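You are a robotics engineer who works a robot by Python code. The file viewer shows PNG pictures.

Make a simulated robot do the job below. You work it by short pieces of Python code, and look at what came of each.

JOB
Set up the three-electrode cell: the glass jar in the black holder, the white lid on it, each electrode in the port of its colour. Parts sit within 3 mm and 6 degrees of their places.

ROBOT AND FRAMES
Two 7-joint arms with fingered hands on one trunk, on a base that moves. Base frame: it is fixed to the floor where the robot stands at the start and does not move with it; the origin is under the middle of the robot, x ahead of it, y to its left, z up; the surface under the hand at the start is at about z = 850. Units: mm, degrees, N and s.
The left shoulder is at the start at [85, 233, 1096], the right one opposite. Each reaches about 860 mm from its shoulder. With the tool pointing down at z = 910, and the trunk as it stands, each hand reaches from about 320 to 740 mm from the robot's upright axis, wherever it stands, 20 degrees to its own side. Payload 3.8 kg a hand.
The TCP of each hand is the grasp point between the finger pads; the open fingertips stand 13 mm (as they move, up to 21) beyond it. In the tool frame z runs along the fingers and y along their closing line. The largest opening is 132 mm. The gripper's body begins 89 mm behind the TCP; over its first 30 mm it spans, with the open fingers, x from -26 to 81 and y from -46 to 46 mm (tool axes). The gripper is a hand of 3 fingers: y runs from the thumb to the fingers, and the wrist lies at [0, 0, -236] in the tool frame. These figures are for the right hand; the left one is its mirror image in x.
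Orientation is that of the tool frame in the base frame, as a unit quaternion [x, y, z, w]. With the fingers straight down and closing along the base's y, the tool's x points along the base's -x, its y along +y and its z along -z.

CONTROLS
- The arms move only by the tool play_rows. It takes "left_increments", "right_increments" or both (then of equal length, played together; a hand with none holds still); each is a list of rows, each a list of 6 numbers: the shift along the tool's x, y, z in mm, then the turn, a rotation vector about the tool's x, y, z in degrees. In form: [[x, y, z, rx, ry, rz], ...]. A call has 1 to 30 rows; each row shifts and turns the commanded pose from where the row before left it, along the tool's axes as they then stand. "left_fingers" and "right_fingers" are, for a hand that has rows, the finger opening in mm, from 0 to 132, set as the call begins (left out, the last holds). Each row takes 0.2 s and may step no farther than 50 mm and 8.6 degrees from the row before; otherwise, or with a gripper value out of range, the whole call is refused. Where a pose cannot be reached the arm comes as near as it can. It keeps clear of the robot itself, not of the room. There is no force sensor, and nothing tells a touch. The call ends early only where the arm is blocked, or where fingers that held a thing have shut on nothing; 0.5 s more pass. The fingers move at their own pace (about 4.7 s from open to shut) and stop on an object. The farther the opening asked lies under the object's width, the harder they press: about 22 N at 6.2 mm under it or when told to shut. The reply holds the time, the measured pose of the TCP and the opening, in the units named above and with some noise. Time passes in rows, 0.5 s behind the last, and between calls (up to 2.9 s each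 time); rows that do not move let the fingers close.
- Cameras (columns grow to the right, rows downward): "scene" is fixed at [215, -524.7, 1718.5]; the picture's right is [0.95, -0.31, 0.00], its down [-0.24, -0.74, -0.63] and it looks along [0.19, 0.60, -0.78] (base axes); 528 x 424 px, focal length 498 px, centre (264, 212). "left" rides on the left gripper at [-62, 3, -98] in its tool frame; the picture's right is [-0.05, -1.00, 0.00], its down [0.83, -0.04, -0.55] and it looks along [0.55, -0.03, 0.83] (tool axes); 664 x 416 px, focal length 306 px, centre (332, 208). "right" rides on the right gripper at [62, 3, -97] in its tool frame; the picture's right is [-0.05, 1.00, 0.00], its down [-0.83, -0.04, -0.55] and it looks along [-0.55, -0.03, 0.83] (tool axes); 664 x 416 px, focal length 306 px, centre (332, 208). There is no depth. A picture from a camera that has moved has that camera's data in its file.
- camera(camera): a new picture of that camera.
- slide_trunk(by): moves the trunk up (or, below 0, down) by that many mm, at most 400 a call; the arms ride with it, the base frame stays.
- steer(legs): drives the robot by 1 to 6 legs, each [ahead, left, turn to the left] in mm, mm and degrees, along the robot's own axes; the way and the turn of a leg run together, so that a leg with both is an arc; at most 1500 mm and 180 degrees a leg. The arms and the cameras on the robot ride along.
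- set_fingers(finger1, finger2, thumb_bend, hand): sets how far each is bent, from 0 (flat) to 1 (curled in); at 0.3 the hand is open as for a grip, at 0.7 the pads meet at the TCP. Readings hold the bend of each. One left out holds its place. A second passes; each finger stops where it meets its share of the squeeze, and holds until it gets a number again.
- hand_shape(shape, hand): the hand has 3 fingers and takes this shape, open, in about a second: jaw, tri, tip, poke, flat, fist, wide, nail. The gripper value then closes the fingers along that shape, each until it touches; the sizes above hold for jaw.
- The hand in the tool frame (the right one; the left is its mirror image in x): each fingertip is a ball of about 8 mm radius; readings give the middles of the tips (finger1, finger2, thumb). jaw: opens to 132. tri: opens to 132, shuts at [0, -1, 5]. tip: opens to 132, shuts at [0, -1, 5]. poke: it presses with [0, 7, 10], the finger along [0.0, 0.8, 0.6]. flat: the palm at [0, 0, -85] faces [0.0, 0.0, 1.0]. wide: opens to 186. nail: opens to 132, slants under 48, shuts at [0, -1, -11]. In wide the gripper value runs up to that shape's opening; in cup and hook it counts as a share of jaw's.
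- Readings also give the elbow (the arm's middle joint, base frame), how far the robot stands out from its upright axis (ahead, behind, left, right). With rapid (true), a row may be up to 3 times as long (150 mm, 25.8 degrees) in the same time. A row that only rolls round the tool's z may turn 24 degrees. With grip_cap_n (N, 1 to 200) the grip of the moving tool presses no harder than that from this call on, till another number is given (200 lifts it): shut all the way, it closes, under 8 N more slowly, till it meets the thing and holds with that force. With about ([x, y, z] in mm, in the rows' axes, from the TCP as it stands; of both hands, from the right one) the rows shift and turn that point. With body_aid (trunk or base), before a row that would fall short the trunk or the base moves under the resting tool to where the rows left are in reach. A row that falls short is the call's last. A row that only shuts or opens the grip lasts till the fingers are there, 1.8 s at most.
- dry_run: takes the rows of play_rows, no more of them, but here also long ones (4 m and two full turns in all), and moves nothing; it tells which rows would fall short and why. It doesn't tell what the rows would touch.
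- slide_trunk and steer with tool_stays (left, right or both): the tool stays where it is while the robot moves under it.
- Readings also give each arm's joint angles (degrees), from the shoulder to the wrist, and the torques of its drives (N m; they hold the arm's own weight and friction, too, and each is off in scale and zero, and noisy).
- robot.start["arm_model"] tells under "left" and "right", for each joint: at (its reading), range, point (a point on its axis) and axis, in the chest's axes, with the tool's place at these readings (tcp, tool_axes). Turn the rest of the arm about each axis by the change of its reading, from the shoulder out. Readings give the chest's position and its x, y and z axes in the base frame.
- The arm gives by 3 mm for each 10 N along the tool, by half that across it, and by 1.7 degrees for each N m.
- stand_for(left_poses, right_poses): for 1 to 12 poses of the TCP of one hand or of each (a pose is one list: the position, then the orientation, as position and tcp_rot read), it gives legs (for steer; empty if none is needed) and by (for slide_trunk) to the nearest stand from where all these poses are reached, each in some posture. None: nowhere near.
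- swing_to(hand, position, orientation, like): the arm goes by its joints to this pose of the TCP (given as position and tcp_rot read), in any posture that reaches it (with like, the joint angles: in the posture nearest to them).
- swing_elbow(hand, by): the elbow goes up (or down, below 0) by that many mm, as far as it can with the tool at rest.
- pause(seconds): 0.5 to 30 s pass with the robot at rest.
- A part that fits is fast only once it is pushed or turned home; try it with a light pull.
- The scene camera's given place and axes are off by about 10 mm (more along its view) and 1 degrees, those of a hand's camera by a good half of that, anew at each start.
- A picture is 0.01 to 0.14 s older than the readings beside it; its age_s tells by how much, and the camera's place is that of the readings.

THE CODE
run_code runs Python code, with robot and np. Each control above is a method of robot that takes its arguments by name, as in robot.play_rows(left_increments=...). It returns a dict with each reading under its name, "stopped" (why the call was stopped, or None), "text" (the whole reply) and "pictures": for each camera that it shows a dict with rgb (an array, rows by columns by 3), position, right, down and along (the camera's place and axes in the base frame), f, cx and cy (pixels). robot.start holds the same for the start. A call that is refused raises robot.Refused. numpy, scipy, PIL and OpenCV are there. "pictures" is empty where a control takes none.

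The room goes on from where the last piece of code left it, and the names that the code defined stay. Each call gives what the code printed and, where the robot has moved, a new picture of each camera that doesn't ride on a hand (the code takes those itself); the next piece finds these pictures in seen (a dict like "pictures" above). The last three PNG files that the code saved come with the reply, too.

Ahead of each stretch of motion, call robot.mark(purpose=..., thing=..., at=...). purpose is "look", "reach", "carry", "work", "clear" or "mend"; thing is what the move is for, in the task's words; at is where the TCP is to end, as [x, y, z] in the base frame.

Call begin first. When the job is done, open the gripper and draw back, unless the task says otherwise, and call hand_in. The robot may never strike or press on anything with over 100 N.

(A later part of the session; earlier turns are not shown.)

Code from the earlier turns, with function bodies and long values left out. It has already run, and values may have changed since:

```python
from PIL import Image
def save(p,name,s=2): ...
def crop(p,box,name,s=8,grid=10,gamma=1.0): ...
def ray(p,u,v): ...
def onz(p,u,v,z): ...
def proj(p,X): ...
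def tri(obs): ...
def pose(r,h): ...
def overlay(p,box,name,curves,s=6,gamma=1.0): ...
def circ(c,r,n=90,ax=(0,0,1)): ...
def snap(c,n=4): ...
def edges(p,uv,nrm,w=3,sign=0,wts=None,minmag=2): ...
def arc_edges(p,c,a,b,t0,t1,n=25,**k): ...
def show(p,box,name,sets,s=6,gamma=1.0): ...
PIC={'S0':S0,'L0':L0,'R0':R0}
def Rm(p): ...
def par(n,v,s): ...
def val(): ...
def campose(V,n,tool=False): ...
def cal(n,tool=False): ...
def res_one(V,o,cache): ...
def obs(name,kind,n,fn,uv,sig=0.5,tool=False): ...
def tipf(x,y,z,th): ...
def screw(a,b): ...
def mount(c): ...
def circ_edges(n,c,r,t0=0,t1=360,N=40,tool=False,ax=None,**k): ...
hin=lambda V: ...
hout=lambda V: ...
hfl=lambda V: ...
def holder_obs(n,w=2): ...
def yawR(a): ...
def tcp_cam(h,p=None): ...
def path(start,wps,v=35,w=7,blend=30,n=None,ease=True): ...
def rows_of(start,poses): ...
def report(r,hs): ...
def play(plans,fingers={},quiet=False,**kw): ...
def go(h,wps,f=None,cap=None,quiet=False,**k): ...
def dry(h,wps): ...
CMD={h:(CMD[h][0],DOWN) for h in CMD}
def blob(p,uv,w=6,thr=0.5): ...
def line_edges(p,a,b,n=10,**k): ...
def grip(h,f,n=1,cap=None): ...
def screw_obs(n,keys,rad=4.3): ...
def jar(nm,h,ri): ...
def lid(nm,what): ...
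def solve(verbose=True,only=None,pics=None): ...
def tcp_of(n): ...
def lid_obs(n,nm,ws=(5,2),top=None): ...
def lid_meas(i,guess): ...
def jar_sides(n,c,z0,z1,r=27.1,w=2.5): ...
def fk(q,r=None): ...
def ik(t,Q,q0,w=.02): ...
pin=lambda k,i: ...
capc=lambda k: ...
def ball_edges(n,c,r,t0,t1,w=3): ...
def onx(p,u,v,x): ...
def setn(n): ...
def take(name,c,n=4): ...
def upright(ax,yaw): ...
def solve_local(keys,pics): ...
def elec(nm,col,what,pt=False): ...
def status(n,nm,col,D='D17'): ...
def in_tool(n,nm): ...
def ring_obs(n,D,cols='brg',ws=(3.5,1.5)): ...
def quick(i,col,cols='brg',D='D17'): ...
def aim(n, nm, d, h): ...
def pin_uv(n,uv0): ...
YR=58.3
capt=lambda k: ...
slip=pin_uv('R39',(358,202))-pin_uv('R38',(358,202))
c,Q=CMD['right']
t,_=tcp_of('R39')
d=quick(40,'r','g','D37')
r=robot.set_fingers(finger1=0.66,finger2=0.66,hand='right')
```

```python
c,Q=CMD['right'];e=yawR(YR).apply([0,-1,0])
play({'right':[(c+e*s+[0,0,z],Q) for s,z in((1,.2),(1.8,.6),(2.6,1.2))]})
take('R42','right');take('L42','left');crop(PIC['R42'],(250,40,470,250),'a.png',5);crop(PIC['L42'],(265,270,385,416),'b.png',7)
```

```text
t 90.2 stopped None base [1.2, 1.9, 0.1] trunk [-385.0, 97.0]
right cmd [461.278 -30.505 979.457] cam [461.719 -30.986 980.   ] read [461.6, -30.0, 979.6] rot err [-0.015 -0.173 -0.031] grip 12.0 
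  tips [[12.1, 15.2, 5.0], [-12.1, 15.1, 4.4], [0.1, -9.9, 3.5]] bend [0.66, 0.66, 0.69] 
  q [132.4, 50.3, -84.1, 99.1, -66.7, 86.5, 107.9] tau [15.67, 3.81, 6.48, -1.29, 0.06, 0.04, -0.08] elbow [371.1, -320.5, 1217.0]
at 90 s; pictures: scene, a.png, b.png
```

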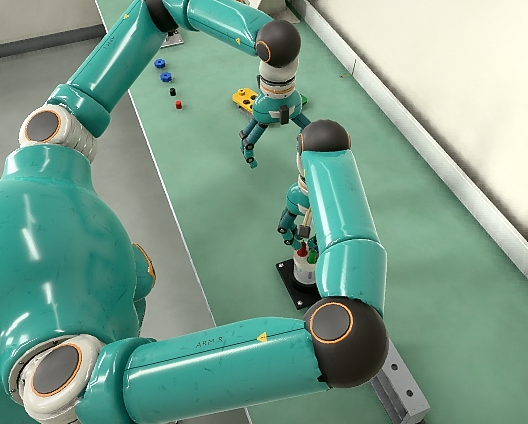

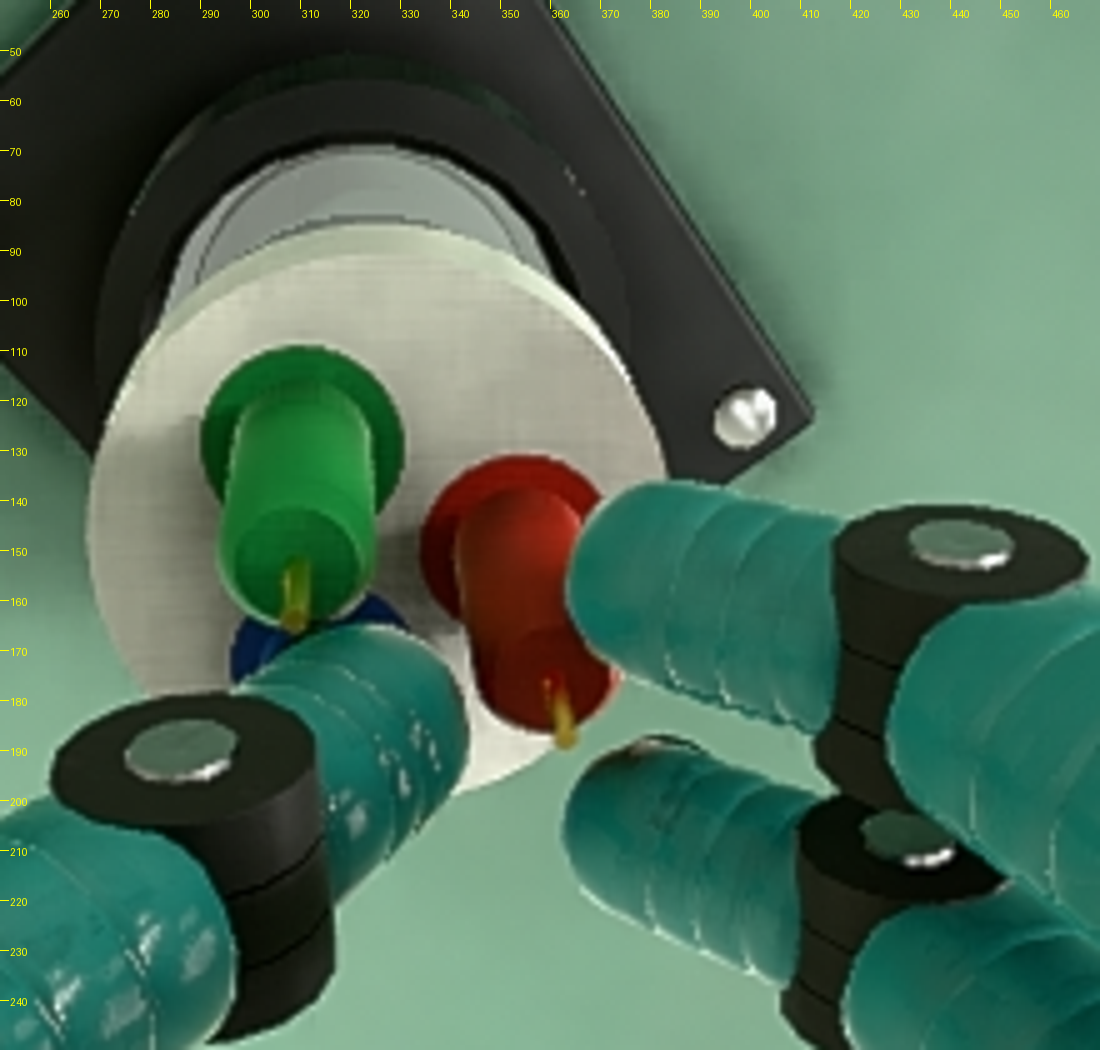

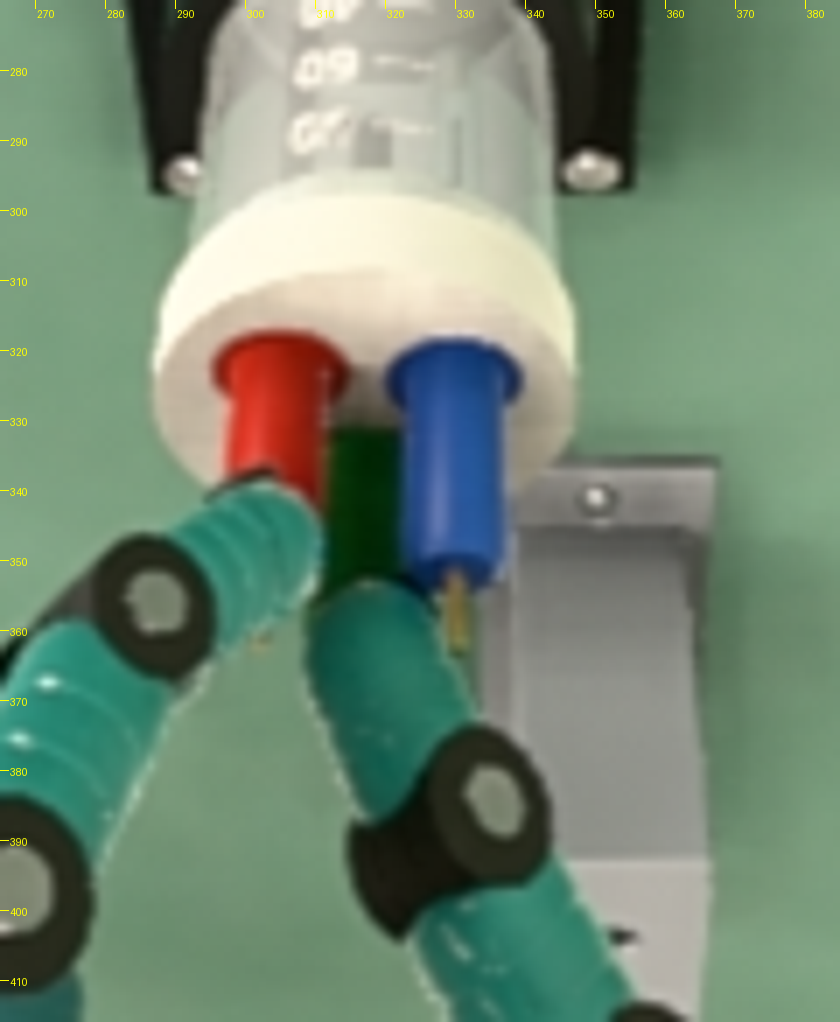

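```python
robot.mark(purpose='clear',thing='red electrode',at=[430,-200,1050])
c,Q=CMD['right']
play({'right':[(c+[0,0,z],Q) for z in(4,13,28)]},quiet=True)
go('right',[(c+[0,-10,62],Q),((430,-200,1050),yawR(70))],f=90,v=26,blend=25)
take('R43','right');take('L43','left');take('S43','scene');save(PIC['R43'],'right.png');crop(PIC['L43'],(265,220,385,400),'b.png',7)
u=proj(cal('R43'),[469,-34.5,925]).astype(int);print(u);crop(PIC['R43'],(u[0]-70,u[1]-90,u[0]+70,min(416,u[1]+90)),'a.png',7)
```

```text
t 93.8 stopped None base [1.2, 1.9, 0.1] trunk [-385.0, 97.0]
right cmd [ 430. -200. 1050.] cam [ 430.07  -199.736 1050.682] read [430.9, -198.2, 1050.7] rot err [-0.012  0.189 -0.019] grip 87.7 
  tips [[12.4, 51.3, 4.8], [-11.8, 53.1, 4.7], [-0.4, -53.7, 3.8]] bend [0.43, 0.43, 0.44] 
  q [135.0, 79.0, -79.3, 112.1, -61.9, 98.3, 84.6] tau [11.99, 0.25, 5.74, -1.77, -0.06, 0.09, 0.0] elbow [282.7, -453.8, 1233.4]
[365 267]
at 94 s; pictures: scene, right.png, b.png, a.png
```

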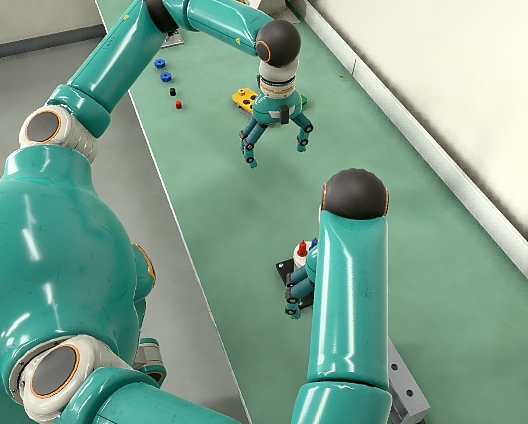

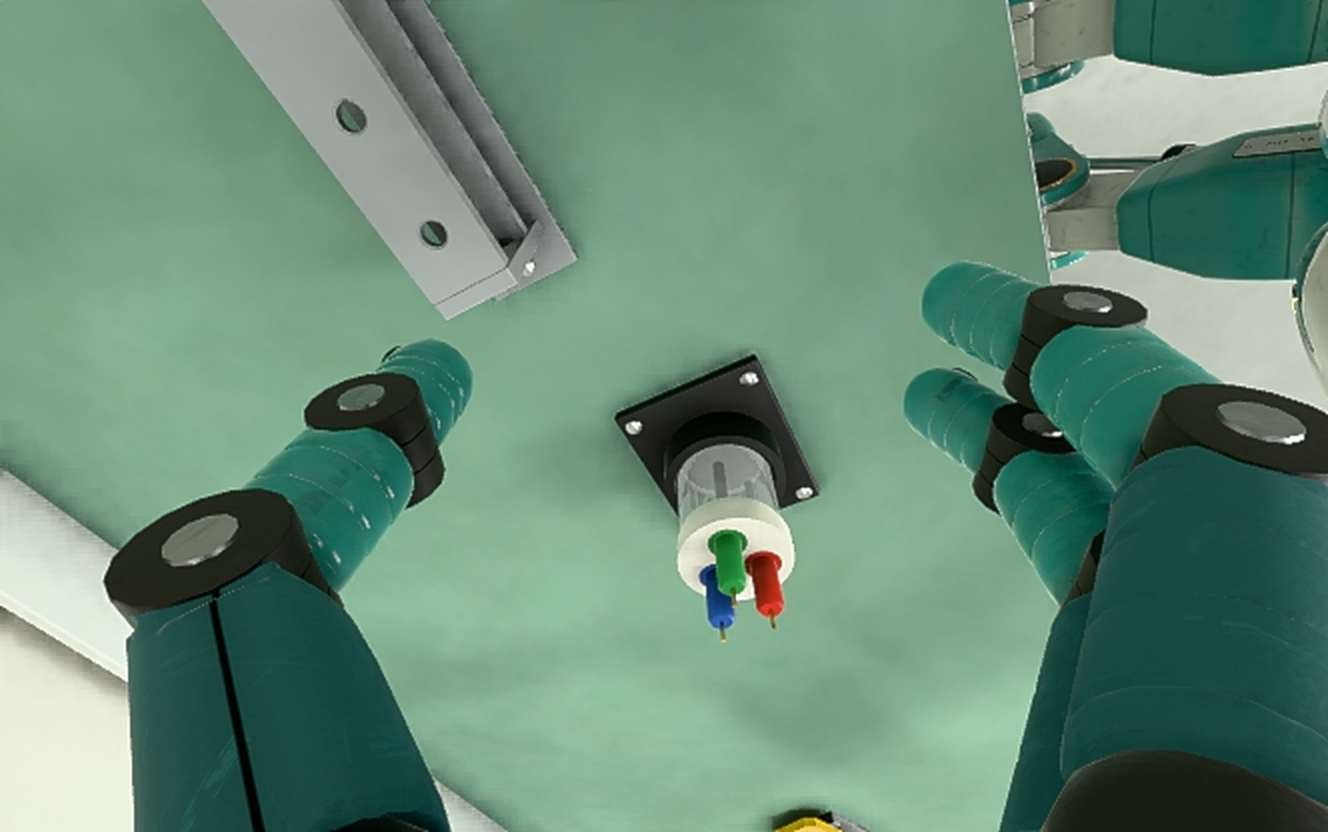

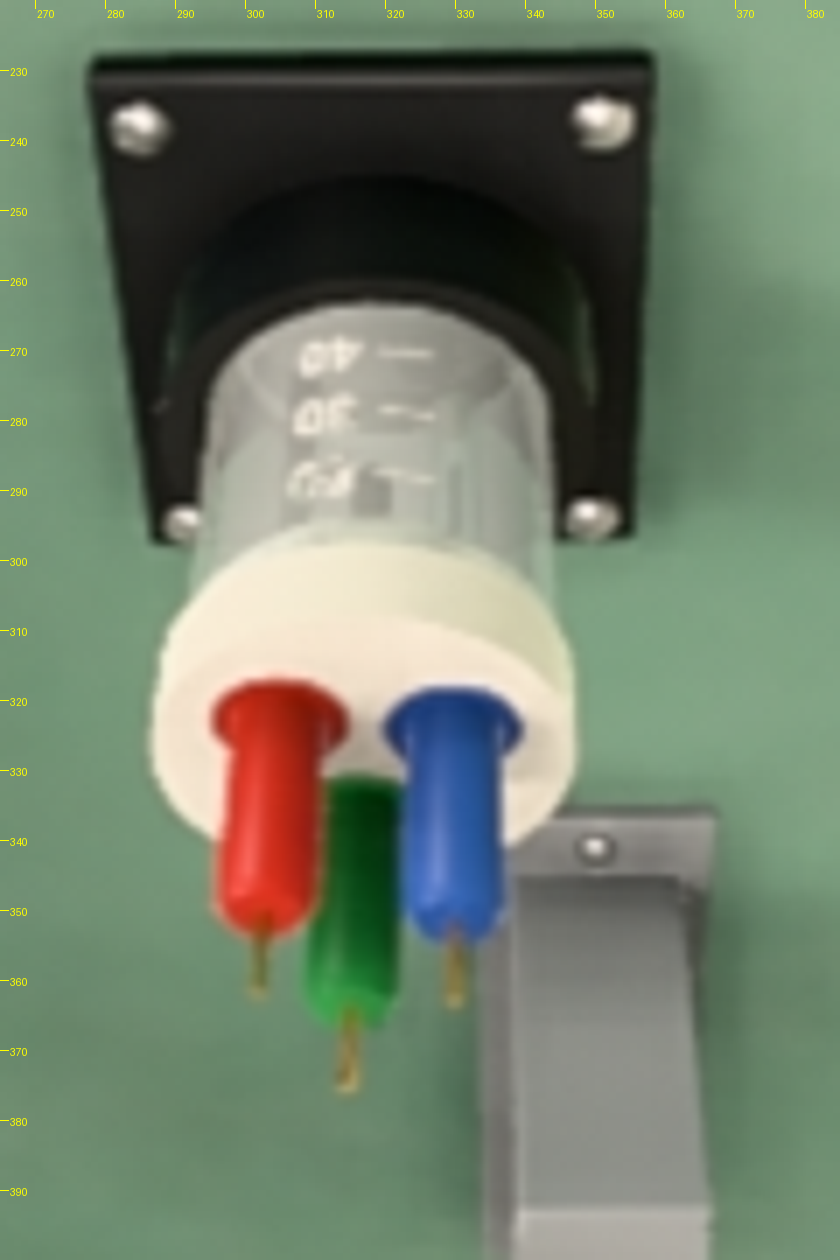

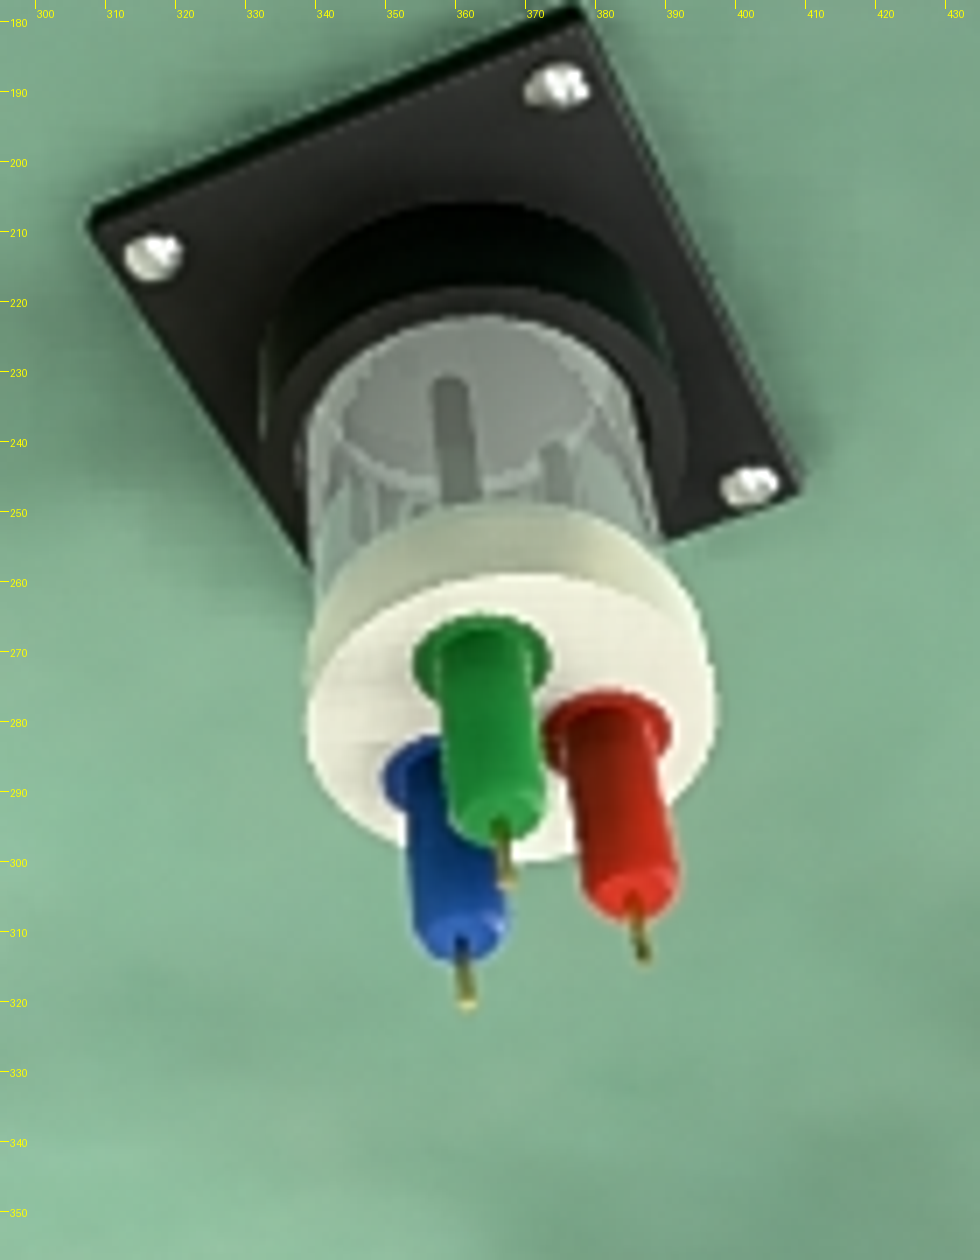

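```python
screw_obs('R43',['+-','--','-+'],4.2);screw_obs('L43',['++','-+'],4.2);solve_local([],['R43','L43'])
par('D43',val()['D37']+[-1,.6,0,0,0,0],np.array([2,2,2,.03,.03,3]));V=val()
ring_obs('R43','D43','rg',(2,1.5));ring_obs('L43','D43','rb',(2,1.5))
c,r,ax=lid('D43','top')(V)
obs('lt','circ','R43',lid('D43','top'),circ_edges('R43',c,r,135,385,40,sign=-1,w=2),.4)
solve_local(['D43'],['R43','L43']);V=val();print('lid - holder',V['D43'][:2]-V['H'])
for k,ur,ul in (('b',(361.6,320.3),(330,362.8)),('g',(367.2,303),(314.5,375)),('r',(387,314),(301.9,361.6))):
    X,e=tri([(cal('R43'),*ur),(cal('L43'),*ul)]);print(k,'pin - port',X-lid('D43',k)(V)[0],e)
print('seated pin height',V['Ed'][:2].sum())
a=crop(PIC['S1'],(130,0,330,140),'a.png',4);b=crop(PIC['S43'],(130,0,330,140),'a.png',4);im=Image.new('RGB',(a.width*2,a.height));im.paste(a,(0,0));im.paste(b,(a.width,0));im.save('a.png')
```

```text
R43 +- [316.789 213.808] [0.055 1.126]
R43 -- [374.897 189.15 ] [0.978 0.497]
R43 -+ [402.057 246.473] [0.279 1.02 ]
L43 ++ [351.569 237.555] [ 0.627 -1.356]
L43 -+ [284.401 238.388] [-0.808 -1.399]
{'R43.s+-': 0.31, 'R43.s--': 0.47, 'R43.s-+': 0.17, 'L43.s++': 0.49, 'L43.s-+': 0.53}
D43 [468.257 -33.405 941.193  -0.002  -0.012  28.587] +- [0.252 0.393 0.31  0.009 0.012 0.649]
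{'R43.s+-': 0.29, 'R43.s--': 0.48, 'R43.s-+': 0.15, 'L43.s++': 0.53, 'L43.s-+': 0.52, 'R43.pr': 0.2, 'R43.pg': 0.14, 'L43.pr': 0.22, 'L43.pb': 0.18, 'R43.lt': 0.38}
lid - holder [-0.065  1.244]
b pin - port [ 0.366  0.038 37.502] [array([ 0.2, -0.1]), array([0.2, 0.1])]
g pin - port [-0.107 -0.31  37.643] [array([ 0.3, -0.1]), array([0.3, 0.1])]
r pin - port [-0.112  0.24  37.399] [array([ 0.1, -0. ]), array([0.1, 0. ])]
seated pin height 38.21323098059025
at 94 s; pictures: a.png
```

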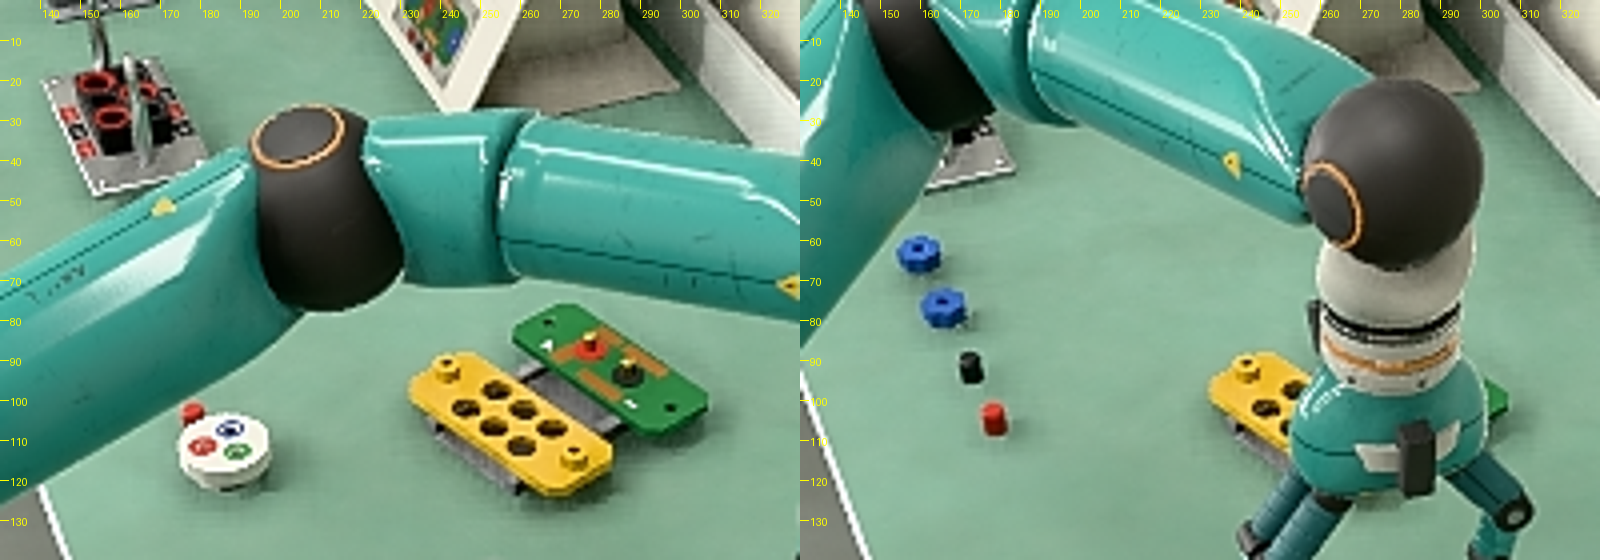

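Request:
hand_in()

```text
Handed in.
```

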